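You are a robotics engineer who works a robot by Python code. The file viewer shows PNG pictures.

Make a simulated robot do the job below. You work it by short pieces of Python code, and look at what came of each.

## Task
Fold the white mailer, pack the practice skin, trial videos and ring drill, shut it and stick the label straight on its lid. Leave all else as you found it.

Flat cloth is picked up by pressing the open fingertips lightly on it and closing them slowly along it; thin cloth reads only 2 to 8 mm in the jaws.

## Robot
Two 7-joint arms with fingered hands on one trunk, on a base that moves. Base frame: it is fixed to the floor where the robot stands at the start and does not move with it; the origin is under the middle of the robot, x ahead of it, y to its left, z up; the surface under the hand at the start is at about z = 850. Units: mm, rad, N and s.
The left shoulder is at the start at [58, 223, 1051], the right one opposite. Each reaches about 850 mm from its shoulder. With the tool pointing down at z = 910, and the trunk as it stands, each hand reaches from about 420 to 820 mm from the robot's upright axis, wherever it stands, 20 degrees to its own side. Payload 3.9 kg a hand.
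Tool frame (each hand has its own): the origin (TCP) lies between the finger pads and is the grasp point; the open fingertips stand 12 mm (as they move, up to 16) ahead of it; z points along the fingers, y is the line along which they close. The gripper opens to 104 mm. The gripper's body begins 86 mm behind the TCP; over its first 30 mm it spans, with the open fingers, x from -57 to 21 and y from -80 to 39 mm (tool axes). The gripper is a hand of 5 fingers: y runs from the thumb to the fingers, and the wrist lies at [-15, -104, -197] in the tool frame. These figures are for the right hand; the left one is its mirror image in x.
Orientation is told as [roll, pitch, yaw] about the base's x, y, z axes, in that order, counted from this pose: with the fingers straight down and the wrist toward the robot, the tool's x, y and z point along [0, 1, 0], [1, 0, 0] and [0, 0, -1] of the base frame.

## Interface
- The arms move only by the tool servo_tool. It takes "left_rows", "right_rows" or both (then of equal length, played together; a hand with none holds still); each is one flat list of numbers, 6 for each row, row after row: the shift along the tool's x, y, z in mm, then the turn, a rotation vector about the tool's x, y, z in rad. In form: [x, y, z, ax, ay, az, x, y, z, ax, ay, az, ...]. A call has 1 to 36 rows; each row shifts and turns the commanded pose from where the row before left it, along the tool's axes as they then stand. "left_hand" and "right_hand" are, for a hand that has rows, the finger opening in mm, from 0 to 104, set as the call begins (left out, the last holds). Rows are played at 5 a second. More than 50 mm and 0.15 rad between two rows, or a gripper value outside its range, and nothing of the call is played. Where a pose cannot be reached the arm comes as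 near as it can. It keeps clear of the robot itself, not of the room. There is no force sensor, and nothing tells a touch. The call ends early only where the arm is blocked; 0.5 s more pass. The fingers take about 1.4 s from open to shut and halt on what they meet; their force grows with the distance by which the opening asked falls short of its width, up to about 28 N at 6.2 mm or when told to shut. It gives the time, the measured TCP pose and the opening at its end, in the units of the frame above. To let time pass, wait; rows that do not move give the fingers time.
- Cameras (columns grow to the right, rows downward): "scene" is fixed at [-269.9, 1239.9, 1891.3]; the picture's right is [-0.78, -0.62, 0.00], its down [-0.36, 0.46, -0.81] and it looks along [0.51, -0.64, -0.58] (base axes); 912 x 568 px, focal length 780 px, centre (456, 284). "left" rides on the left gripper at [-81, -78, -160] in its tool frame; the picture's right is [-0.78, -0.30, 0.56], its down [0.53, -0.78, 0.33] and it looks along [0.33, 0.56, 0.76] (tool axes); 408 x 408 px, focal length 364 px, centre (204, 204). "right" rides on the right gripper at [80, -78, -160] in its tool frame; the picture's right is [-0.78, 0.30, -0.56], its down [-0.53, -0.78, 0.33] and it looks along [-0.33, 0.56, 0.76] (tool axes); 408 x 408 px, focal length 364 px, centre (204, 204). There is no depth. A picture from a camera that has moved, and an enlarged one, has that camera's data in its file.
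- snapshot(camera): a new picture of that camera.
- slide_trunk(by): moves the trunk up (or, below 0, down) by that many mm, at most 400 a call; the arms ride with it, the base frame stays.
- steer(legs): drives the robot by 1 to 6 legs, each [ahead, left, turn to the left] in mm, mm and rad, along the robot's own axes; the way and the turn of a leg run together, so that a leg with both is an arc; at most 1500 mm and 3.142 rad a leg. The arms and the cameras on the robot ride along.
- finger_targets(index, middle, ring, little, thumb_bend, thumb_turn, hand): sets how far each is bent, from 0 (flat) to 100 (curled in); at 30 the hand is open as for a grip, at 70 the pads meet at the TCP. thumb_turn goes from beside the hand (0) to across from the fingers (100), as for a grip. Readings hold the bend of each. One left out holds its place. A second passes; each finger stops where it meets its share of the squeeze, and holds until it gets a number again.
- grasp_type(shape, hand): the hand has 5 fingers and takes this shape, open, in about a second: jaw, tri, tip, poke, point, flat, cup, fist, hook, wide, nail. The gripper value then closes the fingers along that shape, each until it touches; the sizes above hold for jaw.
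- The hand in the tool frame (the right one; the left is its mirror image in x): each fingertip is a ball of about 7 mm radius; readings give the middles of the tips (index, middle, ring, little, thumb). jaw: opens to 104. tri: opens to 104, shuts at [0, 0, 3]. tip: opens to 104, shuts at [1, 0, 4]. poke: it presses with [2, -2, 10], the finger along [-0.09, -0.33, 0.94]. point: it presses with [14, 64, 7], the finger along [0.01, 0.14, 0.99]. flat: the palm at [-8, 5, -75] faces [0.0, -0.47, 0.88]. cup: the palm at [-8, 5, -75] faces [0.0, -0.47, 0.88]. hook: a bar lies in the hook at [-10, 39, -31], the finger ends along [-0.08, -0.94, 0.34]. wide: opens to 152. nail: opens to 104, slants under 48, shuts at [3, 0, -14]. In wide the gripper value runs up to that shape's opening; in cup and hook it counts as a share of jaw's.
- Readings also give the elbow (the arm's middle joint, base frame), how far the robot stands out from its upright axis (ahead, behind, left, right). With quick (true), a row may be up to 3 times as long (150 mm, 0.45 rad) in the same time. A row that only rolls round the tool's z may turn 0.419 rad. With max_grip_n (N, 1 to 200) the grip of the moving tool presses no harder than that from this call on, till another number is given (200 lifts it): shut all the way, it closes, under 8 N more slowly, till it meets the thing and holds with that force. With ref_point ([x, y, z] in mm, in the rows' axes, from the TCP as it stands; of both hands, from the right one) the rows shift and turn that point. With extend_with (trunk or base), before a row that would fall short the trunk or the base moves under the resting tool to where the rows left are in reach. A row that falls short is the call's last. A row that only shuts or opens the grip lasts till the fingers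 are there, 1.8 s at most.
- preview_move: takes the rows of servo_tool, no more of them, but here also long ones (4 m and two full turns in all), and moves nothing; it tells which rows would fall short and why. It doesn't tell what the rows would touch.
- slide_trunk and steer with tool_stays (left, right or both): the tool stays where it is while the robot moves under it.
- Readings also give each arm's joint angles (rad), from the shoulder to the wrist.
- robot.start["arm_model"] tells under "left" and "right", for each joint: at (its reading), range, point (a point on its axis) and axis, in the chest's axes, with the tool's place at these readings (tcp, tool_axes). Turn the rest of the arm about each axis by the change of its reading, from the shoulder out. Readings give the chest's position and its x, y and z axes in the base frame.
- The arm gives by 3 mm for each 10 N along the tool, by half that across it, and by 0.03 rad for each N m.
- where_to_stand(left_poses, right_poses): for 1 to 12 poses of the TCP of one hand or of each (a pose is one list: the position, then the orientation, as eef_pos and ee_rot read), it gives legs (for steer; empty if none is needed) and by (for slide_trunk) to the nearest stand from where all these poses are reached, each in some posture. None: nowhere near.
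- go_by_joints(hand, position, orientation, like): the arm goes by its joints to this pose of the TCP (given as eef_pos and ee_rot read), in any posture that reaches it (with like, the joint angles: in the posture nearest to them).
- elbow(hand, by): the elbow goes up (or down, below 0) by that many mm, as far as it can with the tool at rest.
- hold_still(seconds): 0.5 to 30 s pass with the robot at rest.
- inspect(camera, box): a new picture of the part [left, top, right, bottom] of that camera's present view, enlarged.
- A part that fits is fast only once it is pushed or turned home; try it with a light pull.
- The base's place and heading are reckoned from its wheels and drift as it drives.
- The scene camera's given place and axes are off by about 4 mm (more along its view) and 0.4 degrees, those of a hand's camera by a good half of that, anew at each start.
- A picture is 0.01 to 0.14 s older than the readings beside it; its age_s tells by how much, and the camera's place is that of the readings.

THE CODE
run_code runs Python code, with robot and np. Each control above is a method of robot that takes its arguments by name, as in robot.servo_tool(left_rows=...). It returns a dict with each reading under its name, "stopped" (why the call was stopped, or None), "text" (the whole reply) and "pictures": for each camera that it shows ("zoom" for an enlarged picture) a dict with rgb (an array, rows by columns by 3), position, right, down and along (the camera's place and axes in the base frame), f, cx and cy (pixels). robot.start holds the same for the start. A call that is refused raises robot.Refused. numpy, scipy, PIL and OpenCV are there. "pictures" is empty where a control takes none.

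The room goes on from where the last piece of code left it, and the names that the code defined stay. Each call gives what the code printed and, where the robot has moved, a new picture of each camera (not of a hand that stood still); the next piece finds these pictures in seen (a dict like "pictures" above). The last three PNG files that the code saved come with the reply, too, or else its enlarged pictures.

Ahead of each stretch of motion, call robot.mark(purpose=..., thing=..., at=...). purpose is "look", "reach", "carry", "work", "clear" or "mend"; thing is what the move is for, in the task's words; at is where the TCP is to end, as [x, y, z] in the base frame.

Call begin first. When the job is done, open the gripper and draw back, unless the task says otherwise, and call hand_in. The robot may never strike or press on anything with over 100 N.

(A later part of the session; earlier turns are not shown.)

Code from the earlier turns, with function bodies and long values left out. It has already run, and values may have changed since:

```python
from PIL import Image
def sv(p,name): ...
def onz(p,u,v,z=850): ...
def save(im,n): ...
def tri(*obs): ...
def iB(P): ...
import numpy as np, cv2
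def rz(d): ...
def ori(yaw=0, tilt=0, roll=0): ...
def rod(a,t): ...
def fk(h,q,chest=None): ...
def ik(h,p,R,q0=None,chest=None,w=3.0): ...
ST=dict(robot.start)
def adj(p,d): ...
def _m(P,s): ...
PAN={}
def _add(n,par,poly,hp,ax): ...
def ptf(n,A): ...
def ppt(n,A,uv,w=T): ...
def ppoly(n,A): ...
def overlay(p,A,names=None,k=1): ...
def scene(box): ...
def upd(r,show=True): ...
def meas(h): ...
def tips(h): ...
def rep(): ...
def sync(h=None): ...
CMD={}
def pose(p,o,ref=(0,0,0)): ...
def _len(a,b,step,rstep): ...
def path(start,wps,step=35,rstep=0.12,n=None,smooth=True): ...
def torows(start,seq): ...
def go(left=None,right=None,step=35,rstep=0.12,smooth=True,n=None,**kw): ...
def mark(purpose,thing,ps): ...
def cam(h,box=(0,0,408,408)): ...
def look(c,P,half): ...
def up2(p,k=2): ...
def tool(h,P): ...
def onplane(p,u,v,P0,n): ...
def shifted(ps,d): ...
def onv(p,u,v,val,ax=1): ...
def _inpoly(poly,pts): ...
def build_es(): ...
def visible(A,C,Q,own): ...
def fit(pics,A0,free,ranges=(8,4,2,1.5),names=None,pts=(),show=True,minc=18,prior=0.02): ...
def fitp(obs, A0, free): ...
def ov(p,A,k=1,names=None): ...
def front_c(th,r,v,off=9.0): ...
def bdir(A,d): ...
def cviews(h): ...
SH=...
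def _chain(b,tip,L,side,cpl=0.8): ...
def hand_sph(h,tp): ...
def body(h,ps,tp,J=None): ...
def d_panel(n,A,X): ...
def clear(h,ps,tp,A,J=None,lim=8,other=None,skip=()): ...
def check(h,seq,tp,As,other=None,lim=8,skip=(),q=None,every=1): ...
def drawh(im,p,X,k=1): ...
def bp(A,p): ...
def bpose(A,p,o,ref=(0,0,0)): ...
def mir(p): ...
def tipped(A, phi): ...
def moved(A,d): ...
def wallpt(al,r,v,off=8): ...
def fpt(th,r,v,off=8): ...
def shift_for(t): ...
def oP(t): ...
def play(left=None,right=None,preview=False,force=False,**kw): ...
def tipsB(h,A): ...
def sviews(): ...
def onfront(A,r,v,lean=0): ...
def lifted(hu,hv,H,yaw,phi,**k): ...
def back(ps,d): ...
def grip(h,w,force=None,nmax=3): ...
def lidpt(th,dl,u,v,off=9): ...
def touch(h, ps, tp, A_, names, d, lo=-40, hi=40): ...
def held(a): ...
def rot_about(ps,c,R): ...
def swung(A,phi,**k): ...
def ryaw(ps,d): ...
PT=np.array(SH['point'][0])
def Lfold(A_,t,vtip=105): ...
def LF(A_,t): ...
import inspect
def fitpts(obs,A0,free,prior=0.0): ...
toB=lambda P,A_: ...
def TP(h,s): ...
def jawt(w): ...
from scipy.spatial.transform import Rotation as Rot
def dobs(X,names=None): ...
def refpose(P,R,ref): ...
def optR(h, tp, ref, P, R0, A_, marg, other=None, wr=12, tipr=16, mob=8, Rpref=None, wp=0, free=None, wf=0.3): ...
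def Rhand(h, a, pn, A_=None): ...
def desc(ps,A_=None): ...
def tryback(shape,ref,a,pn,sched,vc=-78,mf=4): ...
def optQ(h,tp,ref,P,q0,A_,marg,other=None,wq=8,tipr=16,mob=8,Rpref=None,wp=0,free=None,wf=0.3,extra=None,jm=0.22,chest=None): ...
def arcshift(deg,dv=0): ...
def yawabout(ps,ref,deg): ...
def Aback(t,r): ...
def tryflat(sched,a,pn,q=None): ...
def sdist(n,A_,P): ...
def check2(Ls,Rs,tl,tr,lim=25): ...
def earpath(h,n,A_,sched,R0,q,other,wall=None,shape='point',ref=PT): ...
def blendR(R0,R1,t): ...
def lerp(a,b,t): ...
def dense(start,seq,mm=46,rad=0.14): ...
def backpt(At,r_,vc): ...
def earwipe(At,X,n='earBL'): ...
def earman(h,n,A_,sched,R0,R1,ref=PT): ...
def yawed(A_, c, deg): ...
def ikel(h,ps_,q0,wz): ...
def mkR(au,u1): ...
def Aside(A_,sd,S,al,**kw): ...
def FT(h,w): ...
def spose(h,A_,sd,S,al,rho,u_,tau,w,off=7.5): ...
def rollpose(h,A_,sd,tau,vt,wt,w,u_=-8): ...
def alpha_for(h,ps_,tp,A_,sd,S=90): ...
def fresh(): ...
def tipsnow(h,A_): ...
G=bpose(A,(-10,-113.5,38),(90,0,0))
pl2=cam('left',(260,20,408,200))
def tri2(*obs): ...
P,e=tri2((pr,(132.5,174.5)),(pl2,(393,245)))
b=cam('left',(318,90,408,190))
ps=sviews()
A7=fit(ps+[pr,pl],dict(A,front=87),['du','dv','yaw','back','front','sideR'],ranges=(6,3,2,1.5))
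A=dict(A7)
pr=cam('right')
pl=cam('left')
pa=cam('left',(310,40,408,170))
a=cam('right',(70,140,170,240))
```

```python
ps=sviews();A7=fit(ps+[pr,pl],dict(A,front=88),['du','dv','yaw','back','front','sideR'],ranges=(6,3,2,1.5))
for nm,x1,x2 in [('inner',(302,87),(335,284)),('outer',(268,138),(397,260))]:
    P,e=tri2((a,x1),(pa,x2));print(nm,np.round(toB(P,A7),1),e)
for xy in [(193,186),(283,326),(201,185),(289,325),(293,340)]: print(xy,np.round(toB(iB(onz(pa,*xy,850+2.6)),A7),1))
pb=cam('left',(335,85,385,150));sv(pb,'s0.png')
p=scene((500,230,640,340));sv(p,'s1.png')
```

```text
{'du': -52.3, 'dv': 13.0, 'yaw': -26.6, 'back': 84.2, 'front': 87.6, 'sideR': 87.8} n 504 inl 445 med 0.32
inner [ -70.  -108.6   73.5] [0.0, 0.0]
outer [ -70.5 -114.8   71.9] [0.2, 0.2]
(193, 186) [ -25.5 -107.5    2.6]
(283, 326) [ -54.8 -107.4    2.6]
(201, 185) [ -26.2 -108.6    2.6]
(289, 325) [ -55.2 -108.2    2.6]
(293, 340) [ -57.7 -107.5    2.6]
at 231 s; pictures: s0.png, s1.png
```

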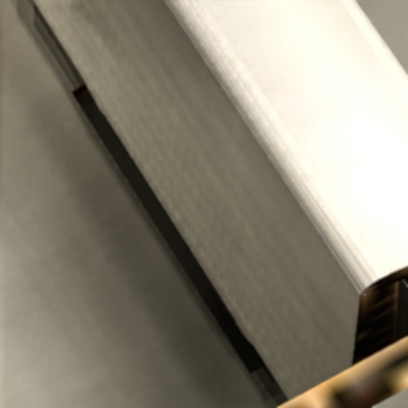

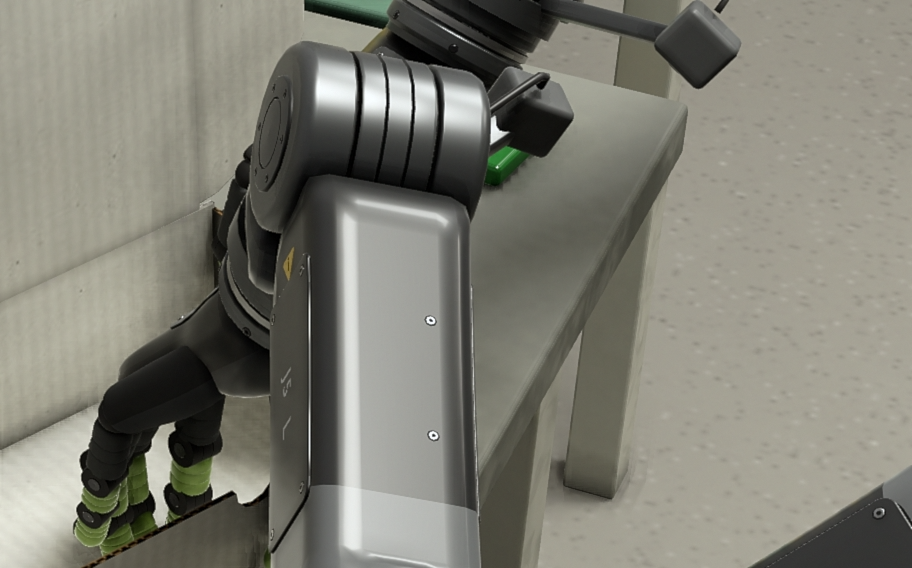

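```python
import inspect as _i
import dis
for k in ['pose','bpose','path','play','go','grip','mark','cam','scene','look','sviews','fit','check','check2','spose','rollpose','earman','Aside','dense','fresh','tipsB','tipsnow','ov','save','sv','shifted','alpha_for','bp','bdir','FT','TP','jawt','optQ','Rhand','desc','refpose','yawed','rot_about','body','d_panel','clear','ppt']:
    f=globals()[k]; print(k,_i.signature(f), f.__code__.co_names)
p0=robot.snapshot(camera='scene')
print(p0.keys())
```

```text
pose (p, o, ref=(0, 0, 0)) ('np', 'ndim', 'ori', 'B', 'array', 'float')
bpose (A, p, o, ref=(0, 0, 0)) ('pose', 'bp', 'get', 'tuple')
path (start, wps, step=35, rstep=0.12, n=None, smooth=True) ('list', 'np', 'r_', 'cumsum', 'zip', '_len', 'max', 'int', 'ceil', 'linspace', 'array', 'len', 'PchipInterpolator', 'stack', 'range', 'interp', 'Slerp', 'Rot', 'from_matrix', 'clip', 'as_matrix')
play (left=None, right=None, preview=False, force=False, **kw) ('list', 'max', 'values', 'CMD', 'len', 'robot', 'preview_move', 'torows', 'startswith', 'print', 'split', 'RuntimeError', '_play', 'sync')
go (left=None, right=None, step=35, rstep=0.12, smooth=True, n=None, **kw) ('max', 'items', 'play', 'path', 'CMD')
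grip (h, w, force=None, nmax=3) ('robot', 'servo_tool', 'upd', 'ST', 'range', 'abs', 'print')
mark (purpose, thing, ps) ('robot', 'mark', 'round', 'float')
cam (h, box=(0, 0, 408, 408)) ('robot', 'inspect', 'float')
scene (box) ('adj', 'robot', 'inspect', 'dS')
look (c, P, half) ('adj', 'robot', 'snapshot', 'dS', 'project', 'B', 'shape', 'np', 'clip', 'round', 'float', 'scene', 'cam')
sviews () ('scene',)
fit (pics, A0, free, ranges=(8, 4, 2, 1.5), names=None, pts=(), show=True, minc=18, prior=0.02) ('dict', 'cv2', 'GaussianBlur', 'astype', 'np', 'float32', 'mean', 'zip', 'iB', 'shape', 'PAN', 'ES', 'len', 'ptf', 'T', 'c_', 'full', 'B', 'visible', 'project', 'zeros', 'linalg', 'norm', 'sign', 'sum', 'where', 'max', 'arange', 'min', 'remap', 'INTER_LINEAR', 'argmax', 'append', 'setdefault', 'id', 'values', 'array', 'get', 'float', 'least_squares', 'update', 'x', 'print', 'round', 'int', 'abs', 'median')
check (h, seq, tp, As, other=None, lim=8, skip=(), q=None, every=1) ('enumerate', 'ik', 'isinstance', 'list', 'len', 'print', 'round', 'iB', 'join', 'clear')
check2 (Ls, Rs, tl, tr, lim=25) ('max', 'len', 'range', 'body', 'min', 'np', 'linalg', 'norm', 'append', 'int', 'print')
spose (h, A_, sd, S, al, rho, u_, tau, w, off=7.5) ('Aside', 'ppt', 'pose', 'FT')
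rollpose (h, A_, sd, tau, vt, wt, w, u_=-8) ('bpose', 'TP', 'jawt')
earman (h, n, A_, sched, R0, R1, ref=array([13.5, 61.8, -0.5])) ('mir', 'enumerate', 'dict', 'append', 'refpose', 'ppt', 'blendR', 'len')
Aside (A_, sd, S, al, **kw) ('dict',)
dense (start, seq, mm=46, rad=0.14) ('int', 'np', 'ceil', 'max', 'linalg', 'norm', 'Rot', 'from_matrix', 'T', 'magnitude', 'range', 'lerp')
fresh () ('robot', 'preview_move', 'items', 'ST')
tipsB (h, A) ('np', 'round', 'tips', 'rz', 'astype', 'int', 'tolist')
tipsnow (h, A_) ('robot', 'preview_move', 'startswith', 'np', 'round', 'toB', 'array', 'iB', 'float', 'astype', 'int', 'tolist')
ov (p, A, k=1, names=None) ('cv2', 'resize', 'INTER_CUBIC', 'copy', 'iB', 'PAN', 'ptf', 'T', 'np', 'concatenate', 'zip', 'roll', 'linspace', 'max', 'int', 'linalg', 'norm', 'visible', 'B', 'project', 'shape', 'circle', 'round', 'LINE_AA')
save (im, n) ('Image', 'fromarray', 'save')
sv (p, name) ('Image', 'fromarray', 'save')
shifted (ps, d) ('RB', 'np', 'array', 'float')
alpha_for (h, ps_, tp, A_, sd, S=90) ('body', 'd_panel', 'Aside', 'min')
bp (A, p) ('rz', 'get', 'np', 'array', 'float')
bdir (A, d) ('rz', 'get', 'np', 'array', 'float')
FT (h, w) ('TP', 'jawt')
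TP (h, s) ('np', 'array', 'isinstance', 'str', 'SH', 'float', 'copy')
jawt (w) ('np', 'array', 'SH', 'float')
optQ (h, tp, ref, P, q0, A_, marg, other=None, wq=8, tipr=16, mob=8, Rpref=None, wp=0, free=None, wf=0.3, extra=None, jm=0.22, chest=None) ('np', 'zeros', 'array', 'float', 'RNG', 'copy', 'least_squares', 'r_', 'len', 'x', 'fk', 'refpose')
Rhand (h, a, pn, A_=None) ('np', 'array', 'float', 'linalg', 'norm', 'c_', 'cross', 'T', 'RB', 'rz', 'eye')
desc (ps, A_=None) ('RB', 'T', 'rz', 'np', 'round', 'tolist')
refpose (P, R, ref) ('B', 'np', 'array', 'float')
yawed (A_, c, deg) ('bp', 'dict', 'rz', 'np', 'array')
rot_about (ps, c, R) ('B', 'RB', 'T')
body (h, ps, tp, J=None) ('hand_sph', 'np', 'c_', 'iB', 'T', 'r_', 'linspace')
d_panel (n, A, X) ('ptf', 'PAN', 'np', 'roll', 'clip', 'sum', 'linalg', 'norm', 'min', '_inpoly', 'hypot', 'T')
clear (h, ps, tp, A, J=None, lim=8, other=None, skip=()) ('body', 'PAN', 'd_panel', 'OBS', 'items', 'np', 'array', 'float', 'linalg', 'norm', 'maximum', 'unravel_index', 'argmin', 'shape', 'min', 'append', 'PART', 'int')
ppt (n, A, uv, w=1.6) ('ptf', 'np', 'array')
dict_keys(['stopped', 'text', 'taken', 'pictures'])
at 231 s; pictures: none, as the robot has not moved
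```

```python
s=scene((330,130,730,430)); save(s['rgb'] if isinstance(s,dict) else s,'s0.png')
c=cam('left'); save(c['rgb'],'l0.png')
c=cam('right'); save(c['rgb'],'r0.png')
```

```text
at 231 s; pictures: s0.png, l0.png, r0.png
```

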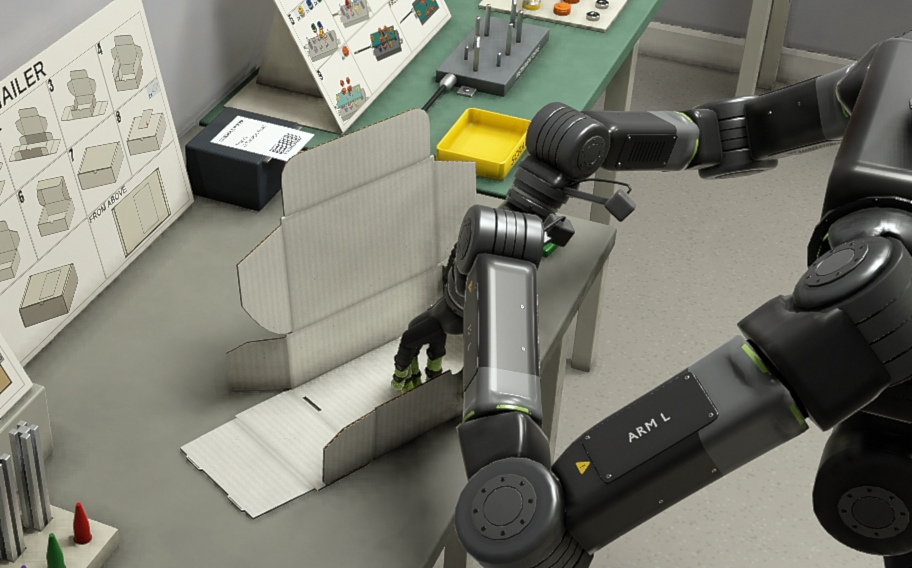

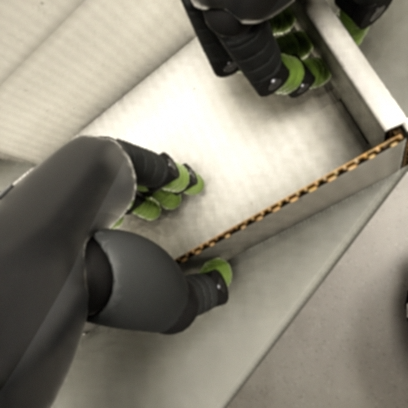

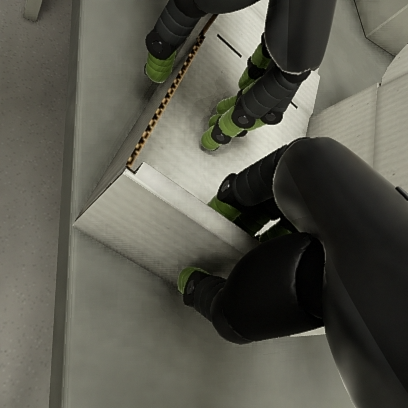

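```python
c=cam('left',(310,40,408,170)); save(c['rgb'],'l0.png')
print(ST['right_width'],iB(ST['right_eef_pos']), iB(CMD['right'][0]))
print(tipsB('right',A7), tipsB('left',A7))
```

```text
12.3 [-114.95506119  -88.13976915   32.2       ] [-117.27824697  -87.84854084   28.        ]
[[-17, -106, 29], [0, -105, 30], [18, -105, 34], [33, -104, 46], [-11, -124, 31]] [[-24, -13, 12], [-23, 6, 10], [-23, 20, 14], [-21, 36, 33], [-81, -13, 32]]
at 231 s; pictures: l0.png
```

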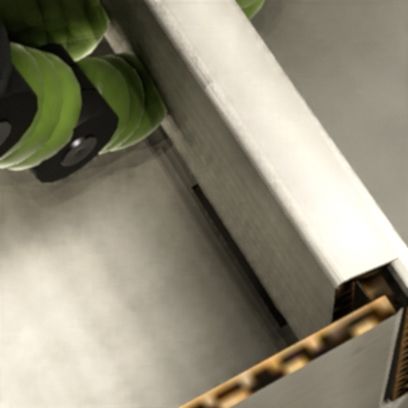

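```python
tgt=shifted(CMD['right'],(0,0,5))
mark('clear','right side wall of the mailer',tgt)
play(right=[tgt,tgt,tgt],right_hand=34)
print(ST['right_width'])
c=cam('left',(310,40,408,170)); save(c['rgb'],'l0.png')
```

```text
NOTE ["right joints allow a turn about the tool's z of: [1.396, -3.142]"]
t 233.0
left [-126.2   39.    31.8] fingers 46.2  err [ 1.1 -1.6  6.2] [-0.1 -1.   0.1] q [ 0.87  0.59 -1.    2.05  0.82 -1.66  0.72] elb [-281.  329.  159.]
right [-114.8  -85.6   34.2] jaw 34.8  err [2.5 2.2 1.2] [ 0.1 -0.  -0. ] q [ 0.8   0.54 -0.95  1.98  0.96 -1.27  0.02] elb [-290. -438.  138.]
34.8
at 233 s; pictures: scene, right, l0.png
```

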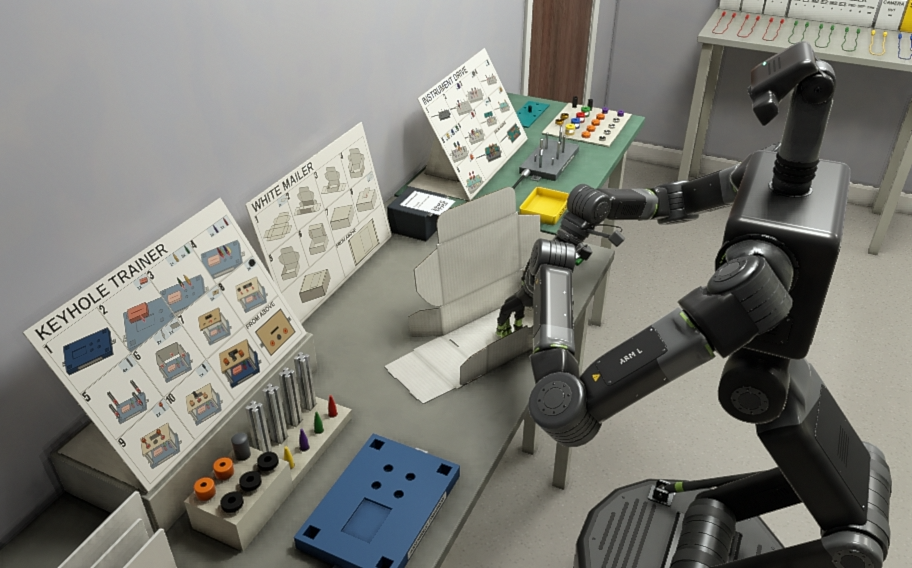

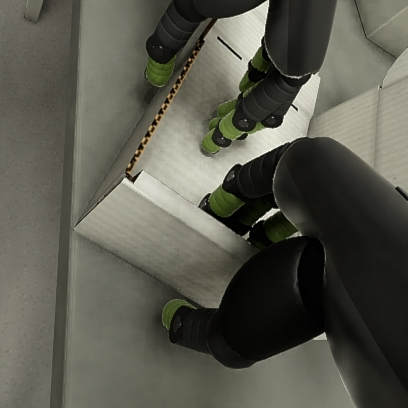

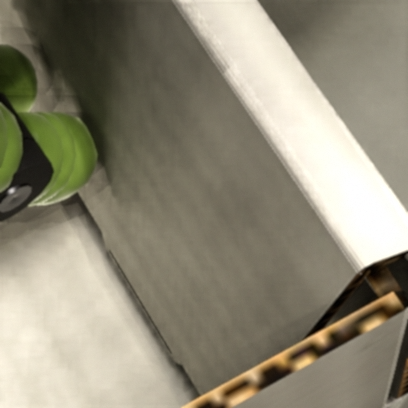

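```python
X=body('right',CMD['right'],TP('right',jawt(8)))
print(X.shape); print(np.round(X[:60]).astype(int).tolist())
print(SH.keys(), SH['point'], SH['poke'] if 'poke' in SH else None, PT)
r=ik('left',CMD['left'][0],CMD['left'][1]); print(r)
print(PAN['earBR'],PAN['earFR'],PAN['ridgeR'],PAN['innerR'])
print(G, desc(G,A7))
```

```text
(148, 5)
[[-113, -66, 106, 9, 0], [-112, -65, 101, 9, 0], [-111, -63, 95, 9, 0], [-111, -61, 90, 9, 0], [-110, -59, 84, 9, 0], [-109, -58, 79, 9, 0], [-108, -56, 74, 9, 0], [-107, -54, 68, 9, 0], [-106, -52, 63, 9, 0], [-106, -52, 63, 8, 0], [-107, -54, 58, 8, 0], [-108, -56, 53, 8, 0], [-109, -58, 48, 8, 0], [-110, -59, 44, 8, 0], [-111, -61, 39, 8, 0], [-111, -61, 39, 7, 0], [-112, -65, 36, 7, 0], [-114, -68, 34, 7, 0], [-116, -71, 31, 7, 0], [-117, -75, 29, 7, 0], [-97, -72, 106, 9, 1], [-96, -70, 101, 9, 1], [-95, -69, 96, 9, 1], [-94, -67, 91, 9, 1], [-93, -65, 85, 9, 1], [-92, -63, 80, 9, 1], [-91, -61, 75, 9, 1], [-90, -59, 70, 9, 1], [-89, -57, 65, 9, 1], [-89, -55, 60, 9, 1], [-89, -55, 60, 8, 1], [-90, -57, 56, 8, 1], [-91, -59, 52, 8, 1], [-92, -61, 47, 8, 1], [-93, -63, 43, 8, 1], [-94, -65, 39, 8, 1], [-95, -67, 35, 8, 1], [-95, -67, 35, 7, 1], [-96, -71, 34, 7, 1], [-98, -75, 32, 7, 1], [-100, -78, 30, 7, 1], [-102, -82, 29, 7, 1], [-84, -84, 108, 9, 2], [-83, -81, 103, 9, 2], [-82, -79, 97, 9, 2], [-81, -77, 92, 9, 2], [-79, -75, 87, 9, 2], [-78, -72, 81, 9, 2], [-77, -70, 76, 9, 2], [-76, -68, 71, 9, 2], [-75, -66, 65, 9, 2], [-75, -66, 65, 8, 2], [-76, -68, 61, 8, 2], [-77, -69, 56, 8, 2], [-78, -71, 51, 8, 2], [-79, -73, 46, 8, 2], [-80, -75, 41, 8, 2], [-80, -75, 41, 7, 2], [-82, -78, 39, 7, 2], [-84, -82, 37, 7, 2]]
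dict_keys(['flat', 'jaw', 'nail60', 'poke', 'point', 'flatT', 'jaw50', 'jaw0']) [[13.5, 61.8, -0.5], [-9.9, -8.8, -57], [-23.9, -9.6, -61.8], [-37, -9, -66.6], [18, 30.8, -27.3]] [[3.2, -0.8, 2.8], [-9.3, -4, -47.3], [-25, -6, -55], [-37, -8.5, -60.5], [5.5, -2.8, -40.6]] [13.5 61.8 -0.5]
(array([ 1.17158395,  0.70032794, -1.3797735 ,  2.03218368,  0.98541981,
       -1.41886579,  0.88808982]), np.float64(0.008362292245589972), array([[ -15.34884   ,  152.47757   , 1188.90074   ],
       [ -30.42167682,  220.32543949, 1188.97604061],
       [  22.63100194,  296.97075513, 1157.91303035],
       [ 162.37707554,  464.13586025, 1083.75012381],
       [ 225.36404375,  388.08278945, 1083.01757288],
       [ 323.65234316,  207.91750178, 1095.38721644],
       [ 341.26559201,  204.39218497, 1043.36037992]]))
('back', array([[  75. , -111.5,    1.6],
       [  75. , -176. ,    1.6],
       [  79. , -180. ,    1.6],
       [ 124.5, -180. ,    1.6],
       [ 137.5, -155. ,    1.6],
       [ 140. , -111.5,    1.6]]), array([   0. , -111.5,    0.8]), array([-1.,  0.,  0.])) ('front', array([[ -75. , -111.5,    1.6],
       [ -75. , -176. ,    1.6],
       [ -79. , -180. ,    1.6],
       [-124.5, -180. ,    1.6],
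       [-137.5, -155. ,    1.6],
       [-140. , -111.5,    1.6]]), array([   0. , -111.5,    0.8]), array([-1.,  0.,  0.])) ('sideR', array([[ -68.5, -187. ,    1.6],
       [ -68.5, -193. ,    1.6],
       [  68.5, -193. ,    1.6],
       [  68.5, -187. ,    1.6]]), array([   0. , -187. ,    0.8]), array([-1.,  0.,  0.])) ('ridgeR', array([[ -68.5, -193. ,    1.6],
       [ -65.5, -262.5,    1.6],
       [ -51. , -262.5,    1.6],
       [ -49. , -266. ,    1.6],
       [ -26. , -266. ,    1.6],
       [ -24. , -262.5,    1.6],
       [  24. , -262.5,    1.6],
       [  26. , -266. ,    1.6],
       [  49. , -266. ,    1.6],
       [  51. , -262.5,    1.6],
       [  65.5, -262.5,    1.6],
       [  68.5, -193. ,    1.6]]), array([   0. , -193. ,    0.8]), array([-1.,  0.,  0.]))
(array([395.86865987,  62.48353   , 888.        ]), array([[-0.96872634,  0.24813156,  0.        ],
       [ 0.24813156,  0.96872634,  0.        ],
       [ 0.        ,  0.        , -1.        ]])) ('a', [0.0, 0.76, -0.64], 'pn', [-0.0, -0.64, -0.76])
at 233 s; pictures: none, as the robot has not moved
```

```python
G2=bpose(A7,(0,-113.5,38),(90,0,0))
XR=body('right',G2,TP('right',jawt(10)))
qL=np.array(ST['left_joint angles'])
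PTL=mir(PT); print(PTL)
tpP=TP('left','point')
res=[]
for yaw in range(-100,31,15):
  for tilt in (-15,0,15,30,45):
    for roll in (-30,-15,0,15,30):
        ps=bpose(A7,(-50,-112,81),(yaw,tilt,roll),PTL)
        q,e,J=ik('left',ps[0],ps[1],q0=qL)
        if e>1.5: continue
        XL=body('left',ps,tpP,J)
        d=(np.linalg.norm(XL[:,None,:3]-XR[None,:,:3],axis=2)-XL[:,None,3]-XR[None,:,3]).min()
        dz=-(ps[1][:,2])[2]
        ang=Rot.from_matrix(CMD['left'][1].T@ps[1]).magnitude()
        res.append((round(d),yaw,tilt,roll,round(dz,2),round(np.degrees(ang)),np.round(q,2).tolist()))
res=[r_ for r_ in res if r_[0]>=14]
res.sort(key=lambda r_:(r_[5]))
for r_ in res[:25]: print(r_)
```

```text
[-13.5  61.8  -0.5]
(15, 5, -15, 0, np.float64(0.97), 4, [1.52, 0.52, -1.59, 2.26, 1.11, -1.5, 1.38])
(14, -10, -15, 0, np.float64(0.97), 13, [1.42, 0.59, -1.47, 2.23, 1.13, -1.45, 0.99])
(14, 5, -15, -15, np.float64(0.93), 15, [1.19, 0.69, -1.29, 2.27, 1.1, -1.39, 1.18])
(16, 5, -15, 15, np.float64(0.93), 15, [1.77, 0.27, -1.81, 2.21, 1.2, -1.56, 1.53])
(16, 20, -15, 0, np.float64(0.97), 17, [1.62, 0.41, -1.69, 2.25, 1.14, -1.54, 1.75])
(23, 5, 0, 0, np.float64(1.0), 18, [1.33, 0.57, -1.59, 2.44, 0.66, -1.57, 1.46])
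(18, -10, -15, 15, np.float64(0.93), 20, [1.67, 0.4, -1.73, 2.25, 1.09, -1.54, 1.21])
(23, -10, 0, 0, np.float64(1.0), 22, [1.11, 0.7, -1.33, 2.41, 0.72, -1.42, 0.98])
(25, 5, 0, 15, np.float64(0.97), 23, [1.69, 0.3, -1.9, 2.39, 0.81, -1.65, 1.69])
(18, 20, -15, -15, np.float64(0.93), 23, [1.28, 0.63, -1.41, 2.34, 0.98, -1.47, 1.6])
(23, 5, 0, -15, np.float64(0.97), 24, [0.92, 0.72, -1.2, 2.44, 0.65, -1.4, 1.24])
(24, 20, 0, 0, np.float64(1.0), 25, [1.59, 0.36, -1.82, 2.4, 0.78, -1.66, 1.97])
(21, -10, 0, -15, np.float64(0.97), 26, [0.85, 0.78, -1.05, 2.34, 0.9, -1.24, 0.81])
(22, 20, 0, 15, np.float64(0.97), 27, [1.83, 0.09, -1.97, 2.28, 1.05, -1.66, 2.04])
(14, -25, -15, 0, np.float64(0.97), 28, [1.34, 0.63, -1.38, 2.17, 1.2, -1.4, 0.61])
(26, -10, 0, 15, np.float64(0.97), 28, [1.42, 0.53, -1.67, 2.43, 0.64, -1.58, 1.18])
(17, 5, -15, -30, np.float64(0.84), 30, [0.87, 0.77, -0.99, 2.23, 1.19, -1.24, 0.97])
(25, 20, 0, -15, np.float64(0.97), 30, [1.13, 0.59, -1.47, 2.47, 0.52, -1.6, 1.72])
(20, -25, -15, 15, np.float64(0.93), 32, [1.54, 0.51, -1.61, 2.27, 1.03, -1.49, 0.83])
(22, -25, 0, 0, np.float64(1.0), 33, [1.0, 0.76, -1.16, 2.32, 0.92, -1.27, 0.53])
(14, -10, -15, 30, np.float64(0.84), 33, [1.87, 0.13, -1.93, 2.23, 1.13, -1.61, 1.39])
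(18, -25, 0, -15, np.float64(0.97), 34, [0.85, 0.78, -0.97, 2.2, 1.19, -1.18, 0.38])
(20, -10, 0, -30, np.float64(0.87), 35, [0.64, 0.81, -0.84, 2.24, 1.14, -1.08, 0.64])
(27, -10, 15, 0, np.float64(0.97), 35, [0.64, 0.75, -1.1, 2.49, 0.3, -1.26, 0.81])
(24, 5, 0, -30, np.float64(0.87), 35, [0.59, 0.78, -0.88, 2.4, 0.77, -1.16, 1.07])
at 233 s; pictures: none, as the robot has not moved
```

```python
G2=bpose(A7,(0,-114.5,36),(90,0,0))
mark('mend','right inner wall of the mailer',G2)
play(right=[G2],right_hand=30)
grip('right',0,200)
print(tipsB('right',A7))
c=cam('left',(310,40,408,170)); save(c['rgb'],'l0.png')
cL=cam('left'); cR=cam('right')
```

```text
NOTE ["right joints allow a turn about the tool's z of: [1.396, -3.142]"]
t 234.1
left [-126.2   38.8   31.8] fingers 46.2  err [ 1.1 -1.8  6.2] [-0.1 -0.9  0.1] q [ 0.87  0.59 -1.    2.05  0.82 -1.66  0.72] elb [-281.  329.  159.]
right [-101.2  -88.7   34.4] jaw 27.8  err [ 2.4  0.7 -1.6] [-0.   0.1  0.4] q [ 0.82  0.53 -0.94  1.94  1.   -1.27 -0.03] elb [-284. -437.  140.]
grip right 13.1 t 235.9 [[6.9, 11.5, 2.6], [-11.6, 13.6, 2.5], [-28.0, 12.6, -0.8], [-43.0, 12.8, -12.1], [0.1, -6.3, -0.3]]
[[-4, -104, 32], [14, -102, 32], [30, -103, 35], [45, -102, 46], [3, -122, 35]]
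at 236 s; pictures: scene, right, l0.png
```

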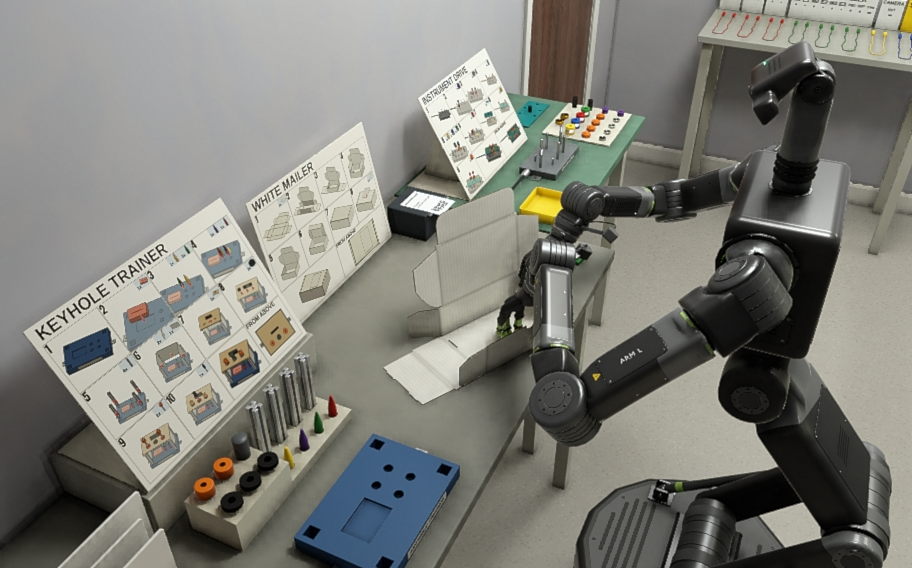

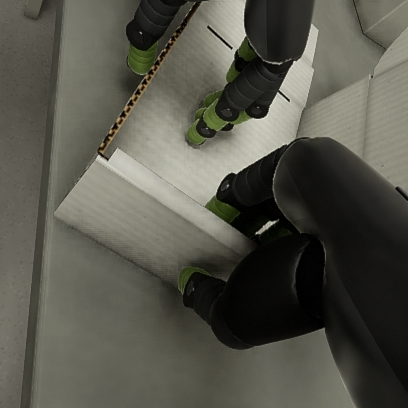

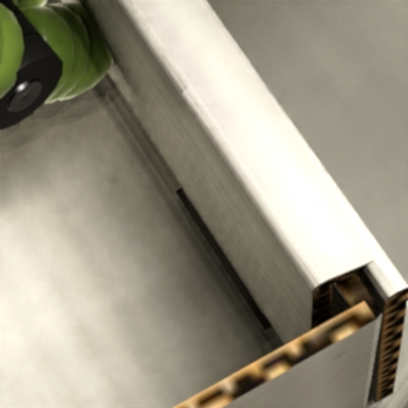

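```python
c1=cam('left',(345,95,408,158)); save(cv2.resize(c1['rgb'],None,fx=2,fy=2,interpolation=cv2.INTER_CUBIC),'l0.png')
c2=cam('right',(70,120,150,200)); save(cv2.resize(c2['rgb'],None,fx=2,fy=2,interpolation=cv2.INTER_CUBIC),'r0.png')
cL=cam('left'); cR=cam('right')
A8=fit(sviews()+[cL,cR],A7,['du','dv','yaw','front','back','sideR'],ranges=(6,4,2,1.5))
print(A8)
save(np.hstack([ov(cL,A8,2),ov(cR,A8,2)]),'o.png')
```

```text
{'du': -50.4, 'dv': 15.3, 'yaw': -26.0, 'front': 87.2, 'back': 84.1, 'sideR': 267.8} n 529 inl 441 med 0.37
{'du': np.float64(-50.44184716880807), 'dv': np.float64(15.280523628657349), 'yaw': np.float64(-25.99101995042551), 'dw': 1.0, 'front': np.float64(87.22142259641684), 'back': np.float64(84.12884633633351), 'lid': -0.5, 'flapL': np.float64(2.9824426618545354), 'pitch': 0, 'earBL': -35, 'earBR': 90, 'flapR': 0, 'roll': 0, 'earFR': 90, 'sideR': np.float64(267.7730701621246), 'ridgeR': 90, 'innerR': 90}
at 236 s; pictures: l0.png, r0.png, o.png
```

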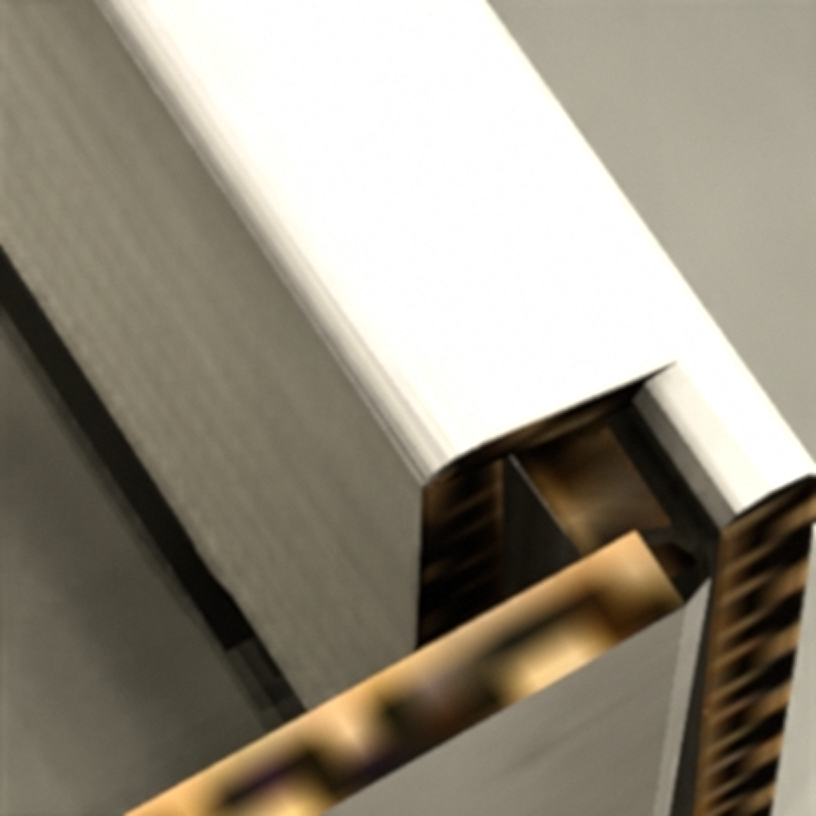

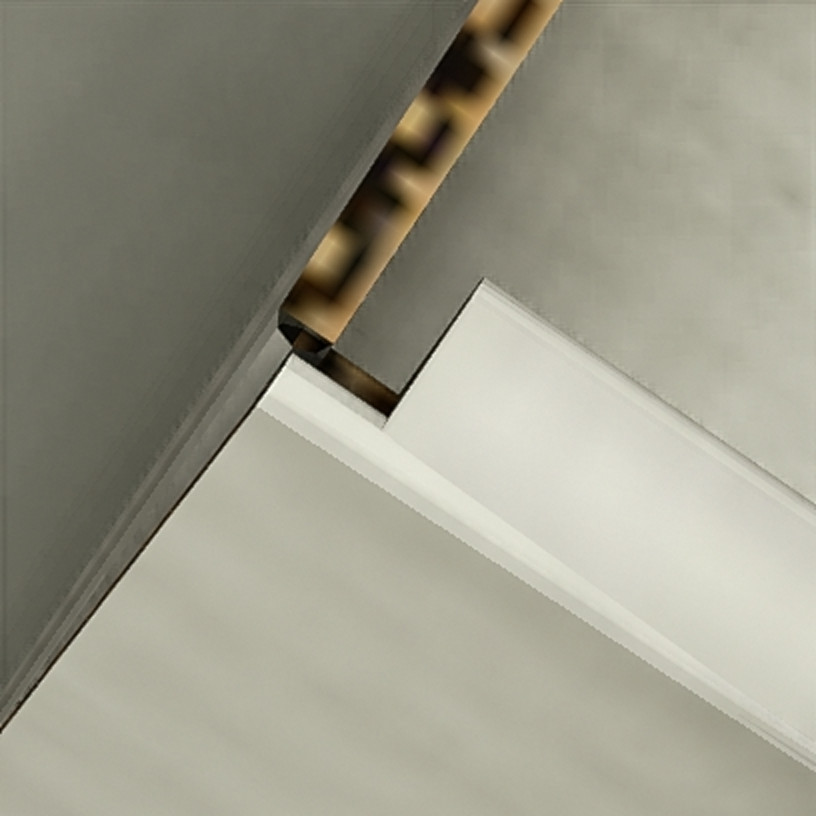

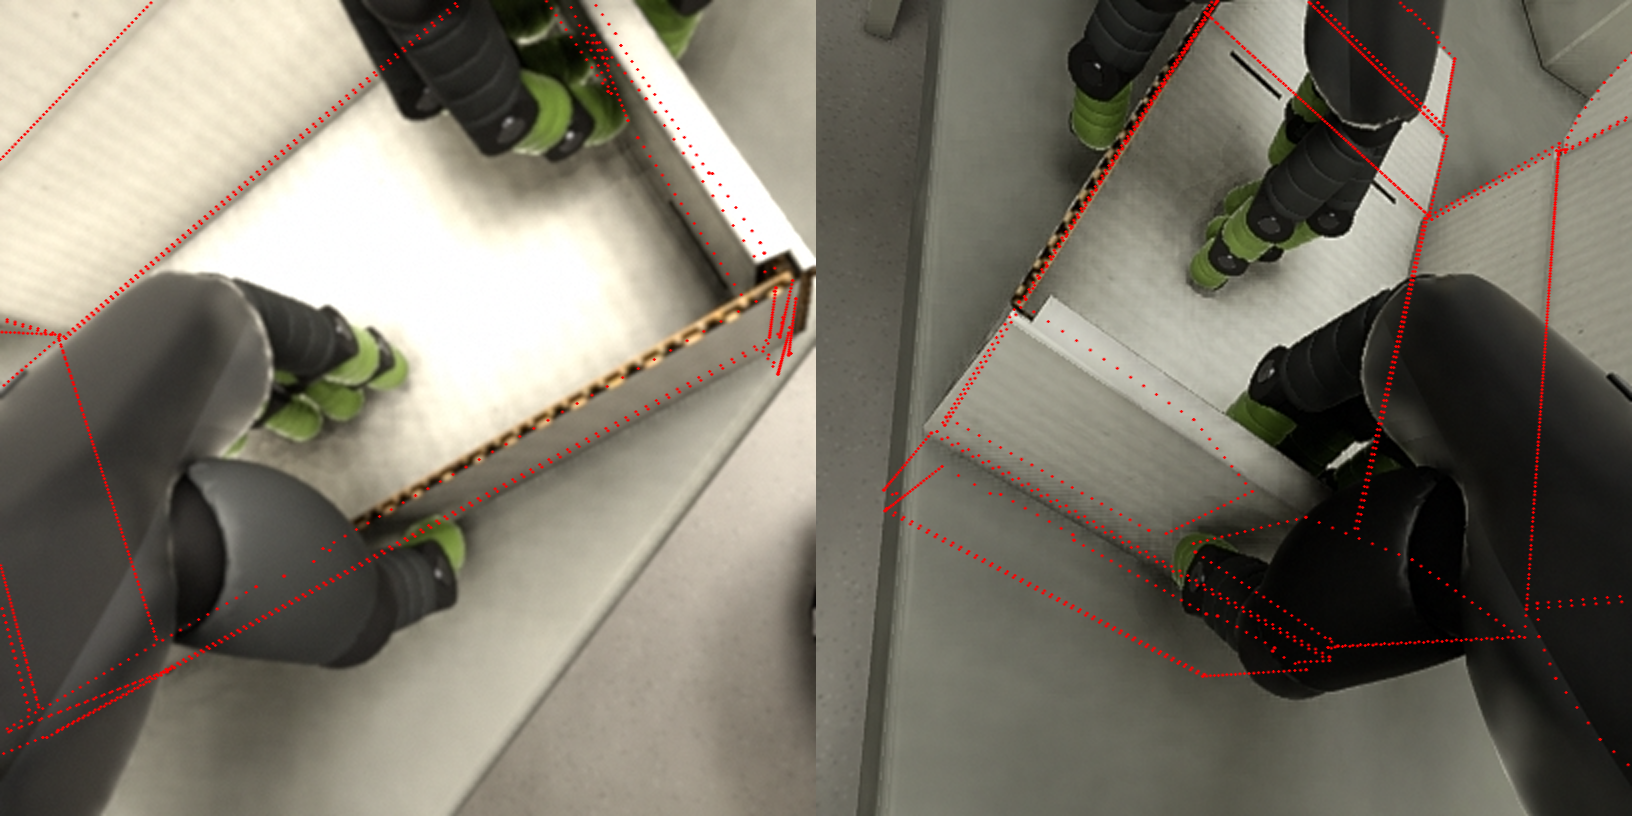

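```python
A8['sideR']=88
Pi=tri2((c1,(440/2,465/2)),(c2,(485/2,280/2))); Po=tri2((c1,(675/2,362/2)),(c2,(385/2,427/2)))
print(Pi,Po)
print(toB(Pi,A8),toB(Po,A8))
print(tipsB('right',A8),tipsB('left',A8))
ps=bpose(A8,(-50,-112,81),(-10,-3,0),PTL)
XR=body('right',meas('right'),TP('right',jawt(10)))
q,e,J=ik('left',ps[0],ps[1],q0=qL); XL=body('left',ps,tpP,J)
print(e,(np.linalg.norm(XL[:,None,:3]-XR[None,:,:3],axis=2)-XL[:,None,3]-XR[None,:,3]).min(), iB(ps[0]), toB(iB(ps[0]),A8), toB(iB(CMD['left'][0]),A8))
```

```text
(array([-162.2188033 ,  -52.74053048,   75.28348146]), [0.1, 0.1]) (array([-164.96927933,  -58.23230983,   72.29815445]), [0.1, 0.1])
Traceback (most recent call last):
  File "code183", line 5, in <module>
    print(toB(Pi,A8),toB(Po,A8))
          ~~~^^^^^^^
  File "code92", line 6, in <lambda>
    toB=lambda P,A_:(np.array(P)[...,:3]-[A_['du'],A_['dv'],0])@rz(A_['yaw'])
                     ~~~~~~~~^^^
ValueError: setting an array element with a sequence. The requested array has an inhomogeneous shape after 1 dimensions. The detected shape was (2,) + inhomogeneous part.
at 236 s; pictures: none, as the robot has not moved
```

```python
Pi=Pi[0];Po=Po[0]
print(toB(Pi,A8),toB(Po,A8))
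print(tipsB('right',A8),tipsB('left',A8))
ps=bpose(A8,(-50,-112,81),(-10,-3,0),PTL)
XR=body('right',meas('right'),TP('right',jawt(10)))
q,e,J=ik('left',ps[0],ps[1],q0=qL); XL=body('left',ps,tpP,J)
print(e,(np.linalg.norm(XL[:,None,:3]-XR[None,:,:3],axis=2)-XL[:,None,3]-XR[None,:,3]).min(), iB(ps[0]), toB(iB(ps[0]),A8), toB(iB(CMD['left'][0]),A8))
```

```text
[ -70.66325621 -110.1256371    75.28348146] [ -70.72889267 -116.26733481   72.29815445]
[[-6, -107, 32], [12, -105, 32], [29, -106, 35], [44, -106, 46], [1, -125, 35]] [[-24, -15, 12], [-23, 3, 10], [-23, 17, 14], [-21, 34, 32], [-81, -14, 32]]
0.057379698695087536 20.417728537907884 [-186.48897409  -16.27471862   83.73504733] [-108.45923112  -87.98380102   83.73504733] [-80.18325504 -10.93889568  25.56070048]
at 236 s; pictures: none, as the robot has not moved
```

```python
L0=CMD['left']
L1=shifted(L0,bdir(A8,(-5,0,14)))
L2=shifted(L0,bdir(A8,(-8,-8,60)))
L3=bpose(A8,(-40,-45,100),(-5,-9,0),PTL)
Lp=bpose(A8,(-50,-112,81),(-10,-3,0),PTL)
mark('reach','top of the right side wall of the mailer',Lp)
seq=path(L0,[L1,L2,L3],step=28)
print([np.round(toB(iB(s[0]),A8)).tolist() for s in seq])
play(left=seq)
upd(robot.grasp_type(shape='point',hand='left'))
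L4=bpose(A8,(-50,-106,96),(-10,-3,0),PTL)
L5=bpose(A8,(-50,-112,87),(-10,-3,0),PTL)
play(left=path(CMD['left'],[L4,L5],step=28))
print(tipsB('left',A8))
c2=cam('right',(60,90,190,220)); save(cv2.resize(c2['rgb'],None,fx=2,fy=2,interpolation=cv2.INTER_CUBIC),'r0.png')
```

```text
[[-87.0, -12.0, 52.0], [-88.0, -18.0, 80.0], [-92.0, -22.0, 98.0], [-100.0, -26.0, 109.0]]
NOTE ["left joints allow a turn about the tool's z of: [3.84, -2.618]"]
t 237.7
left [-154.4   36.5  110.8] fingers 44.7  err [-2.9  1.1  1.6] [-0.   0.2 -0. ] q [ 0.93  0.65 -0.88  2.28  0.94 -1.72  0.72] elb [-279.  346.  178.]
right [-99.9 -88.7  35.3] jaw 11.7  err [ 3.6  0.8 -0.7] [0.2 0.1 0.6] q [ 0.82  0.53 -0.94  1.93  1.   -1.26 -0.03] elb [-281. -440.  140.]
t 239.3
left [-154.4   36.7  110.7] point 0.0  err [-2.8  1.3  1.5] [-0. -0. -0.] q [ 0.93  0.65 -0.88  2.28  0.93 -1.72  0.72] elb [-279.  346.  178.]
right [-99.8 -88.7  35.2] jaw 11.7  err [ 3.7  0.7 -0.8] [ 0.2 -0.1  0.4] q [ 0.82  0.53 -0.94  1.94  1.   -1.27 -0.03] elb [-281. -440.  140.]
NOTE ["left joints allow a turn about the tool's z of: [4.014, -1.745]"]
t 240.4
left [-186.9  -16.2   89.7] point 0.0  err [-0.5  0.  -0. ] [ 0.3 -0.4 -0.1] q [ 0.86  0.55 -1.01  2.39  0.72 -1.68  0.78] elb [-281.  315.  155.]
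right [-99.9 -89.   35.3] jaw 11.2  err [ 3.7  0.4 -0.7] [ 0.2 -0.1  0.4] q [ 0.82  0.53 -0.94  1.93  1.   -1.27 -0.03] elb [-281. -440.  140.]
[[-54, -111, 83], [-112, -77, 148], [-110, -63, 153], [-109, -51, 158], [-80, -111, 113]]
at 240 s; pictures: scene, left, r0.png
```

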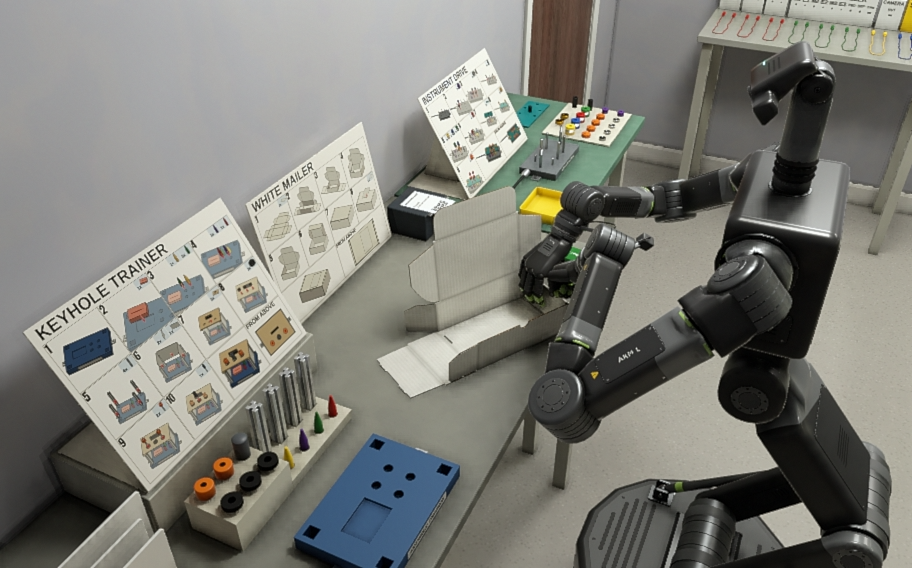

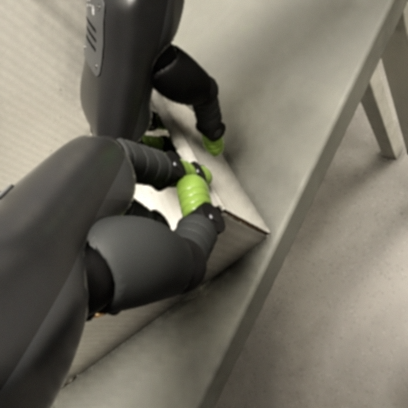

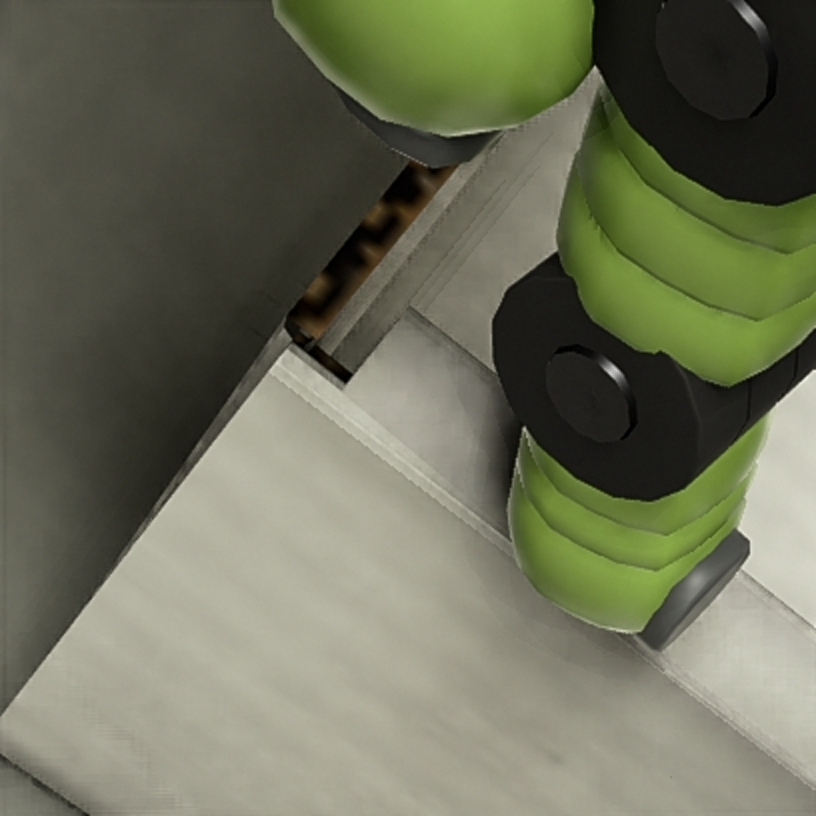

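```python
cL=cam('left'); cR=cam('right')
A9=fit(sviews()+[cR],A8,['du','dv','yaw','front','back'],ranges=(14,8,4,2,1.5))
print(tipsB('left',A9),tipsB('right',A9))
for xy,z in (((410/2,307/2),75.),((345/2,385/2),72.5),((815/2,625/2),75)):
    print(toB(iB(onz(c2,xy[0],xy[1],850+z)),A9))
save(np.hstack([ov(cL,A9,2),ov(cR,A9,2)]),'o.png')
```

```text
{'du': -43.0, 'dv': 14.4, 'yaw': -30.7, 'front': 87.8, 'back': 83.6} n 486 inl 431 med 0.31
[[-52, -118, 83], [-112, -89, 148], [-112, -75, 153], [-111, -63, 158], [-78, -121, 113]] [[-2, -106, 32], [14, -105, 33], [30, -103, 36], [45, -103, 47], [4, -124, 34]]
[ -68.11261921 -109.29015608   75.        ]
[ -68.29767814 -115.50179038   72.5       ]
[ -34.08577524 -109.0207408    75.        ]
at 240 s; pictures: o.png
```

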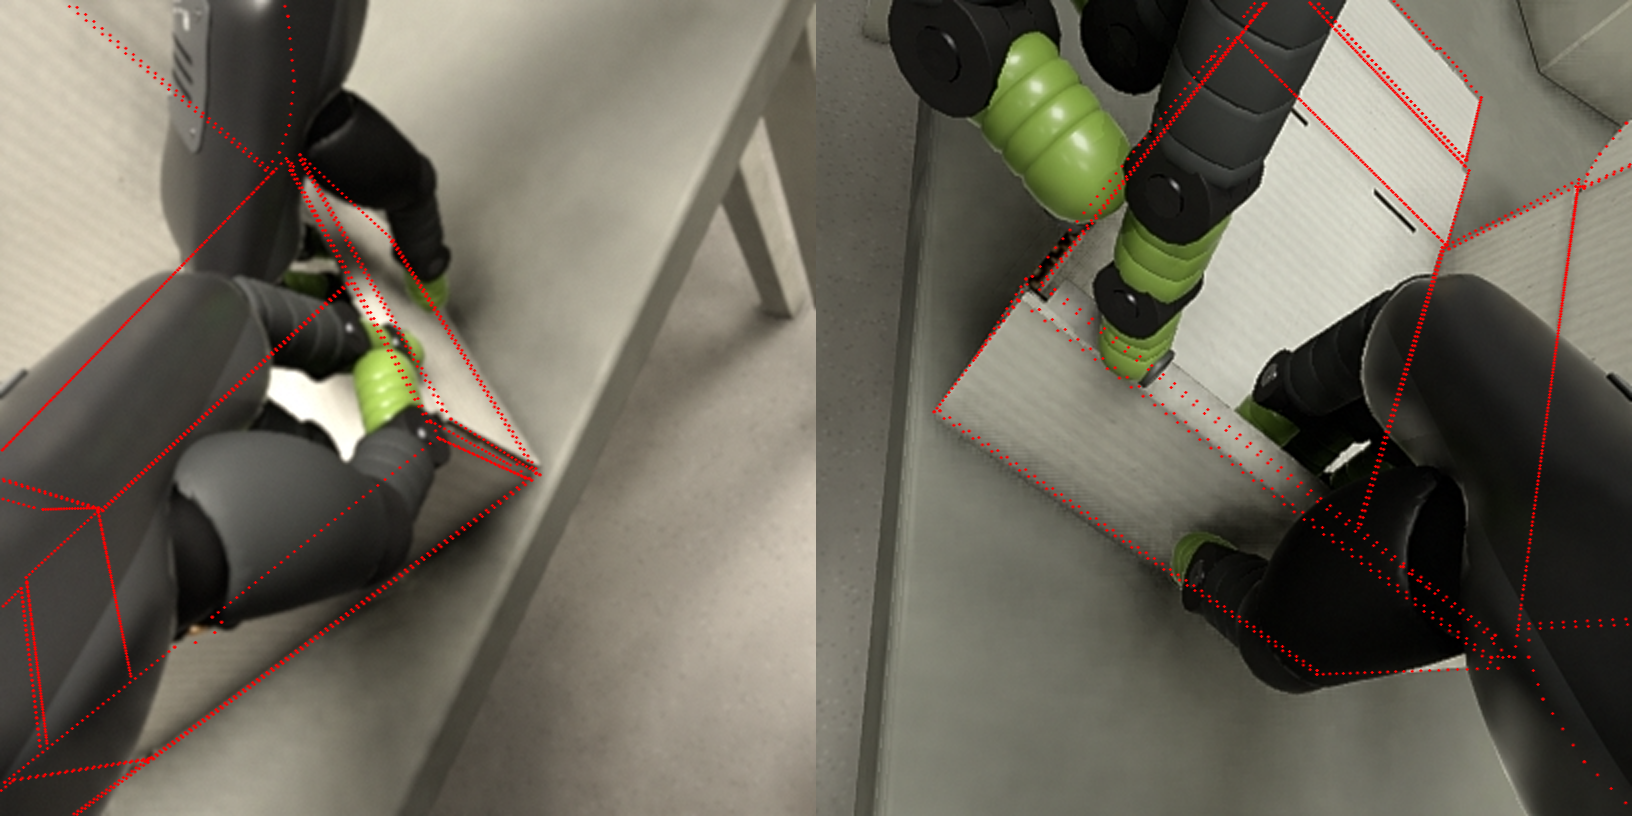

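```python
L0=CMD['left']
La=shifted(L0,bdir(A9,(2,7,1.5))); Lb=shifted(L0,bdir(A9,(2,7.5,-4))); Lc=shifted(L0,bdir(A9,(2,7.5,-9)))
mark('work','top of the right side wall of the mailer',Lc)
play(left=[La,Lb,Lc,Lc])
print(tipsB('left',A9))
c2=cam('right',(60,90,190,220)); save(cv2.resize(c2['rgb'],None,fx=2,fy=2,interpolation=cv2.INTER_CUBIC),'r0.png')
print(ST['text'])
```

```text
NOTE ["left joints allow a turn about the tool's z of: [4.014, -0.524]"]
t 241.7
left [-182.8  -11.4   84.3] point 96.1  err [-1.9 -0.6  3.6] [-0.3 -0.8  0.2] q [ 0.84  0.59 -1.    2.38  0.71 -1.63  0.75] elb [-287.  325.  151.]
right [-100.1  -88.9   34.9] jaw 10.9  err [ 3.5  0.6 -1.1] [ 0.2 -0.1  0.4] q [ 0.82  0.53 -0.94  1.93  1.   -1.26 -0.03] elb [-281. -440.  140.]
[[-46, -112, 82], [-111, -83, 142], [-111, -69, 148], [-111, -57, 152], [-77, -114, 108]]
t: 241.7
left_eef_pos: [315.4, 123.0, 934.3]
left_ee_rot: [0.004, 0.039, -0.408]
left_width: 96.1
left_shape: point
left_bend: [29.0, 100.0, 100.0, 100.0, 99.0, 87.0]
left_fingertips: [[-13.3, 63.0, -0.3], [10.5, -7.4, -57.7], [24.8, -9.0, -63.1], [36.7, -9.8, -67.4], [-17.6, 31.1, -25.3]]
left_joint angles: [0.838, 0.588, -0.998, 2.382, 0.71, -1.634, 0.752]
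left_elbow: [140.9, 428.5, 1001.5]
right_eef_pos: [412.9, 65.2, 884.9]
right_ee_rot: [0.001, -0.004, 1.332]
right_width: 10.9
right_shape: jaw
right_bend: [67.0, 67.0, 68.0, 70.0, 68.0, 100.0]
right_fingertips: [[5.2, 11.2, 3.1], [-12.4, 11.8, 3.3], [-26.5, 10.9, -1.0], [-43.0, 10.7, -12.6], [0.1, -6.1, 1.0]]
right_joint angles: [0.817, 0.529, -0.944, 1.934, 1.0, -1.265, -0.028]
right_elbow: [312.0, -316.8, 990.3]
left joints allow a turn about the tool's z of: [4.014, -0.524]
trunk travel left (down, up): [-305.0, 87.0]
robot x, y, heading: [-1.3, -0.4, 0.214]
stands out: [482.0, 365.0, 466.0, 450.0]
chest position: [-21.3, -3.5, 1190.5]
chest axes: [[0.9757, 0.217, -0.0296], [-0.2171, 0.9762, -0.0003], [0.0289, 0.0068, 0.9996]]
at 242 s; pictures: scene, left, r0.png
```

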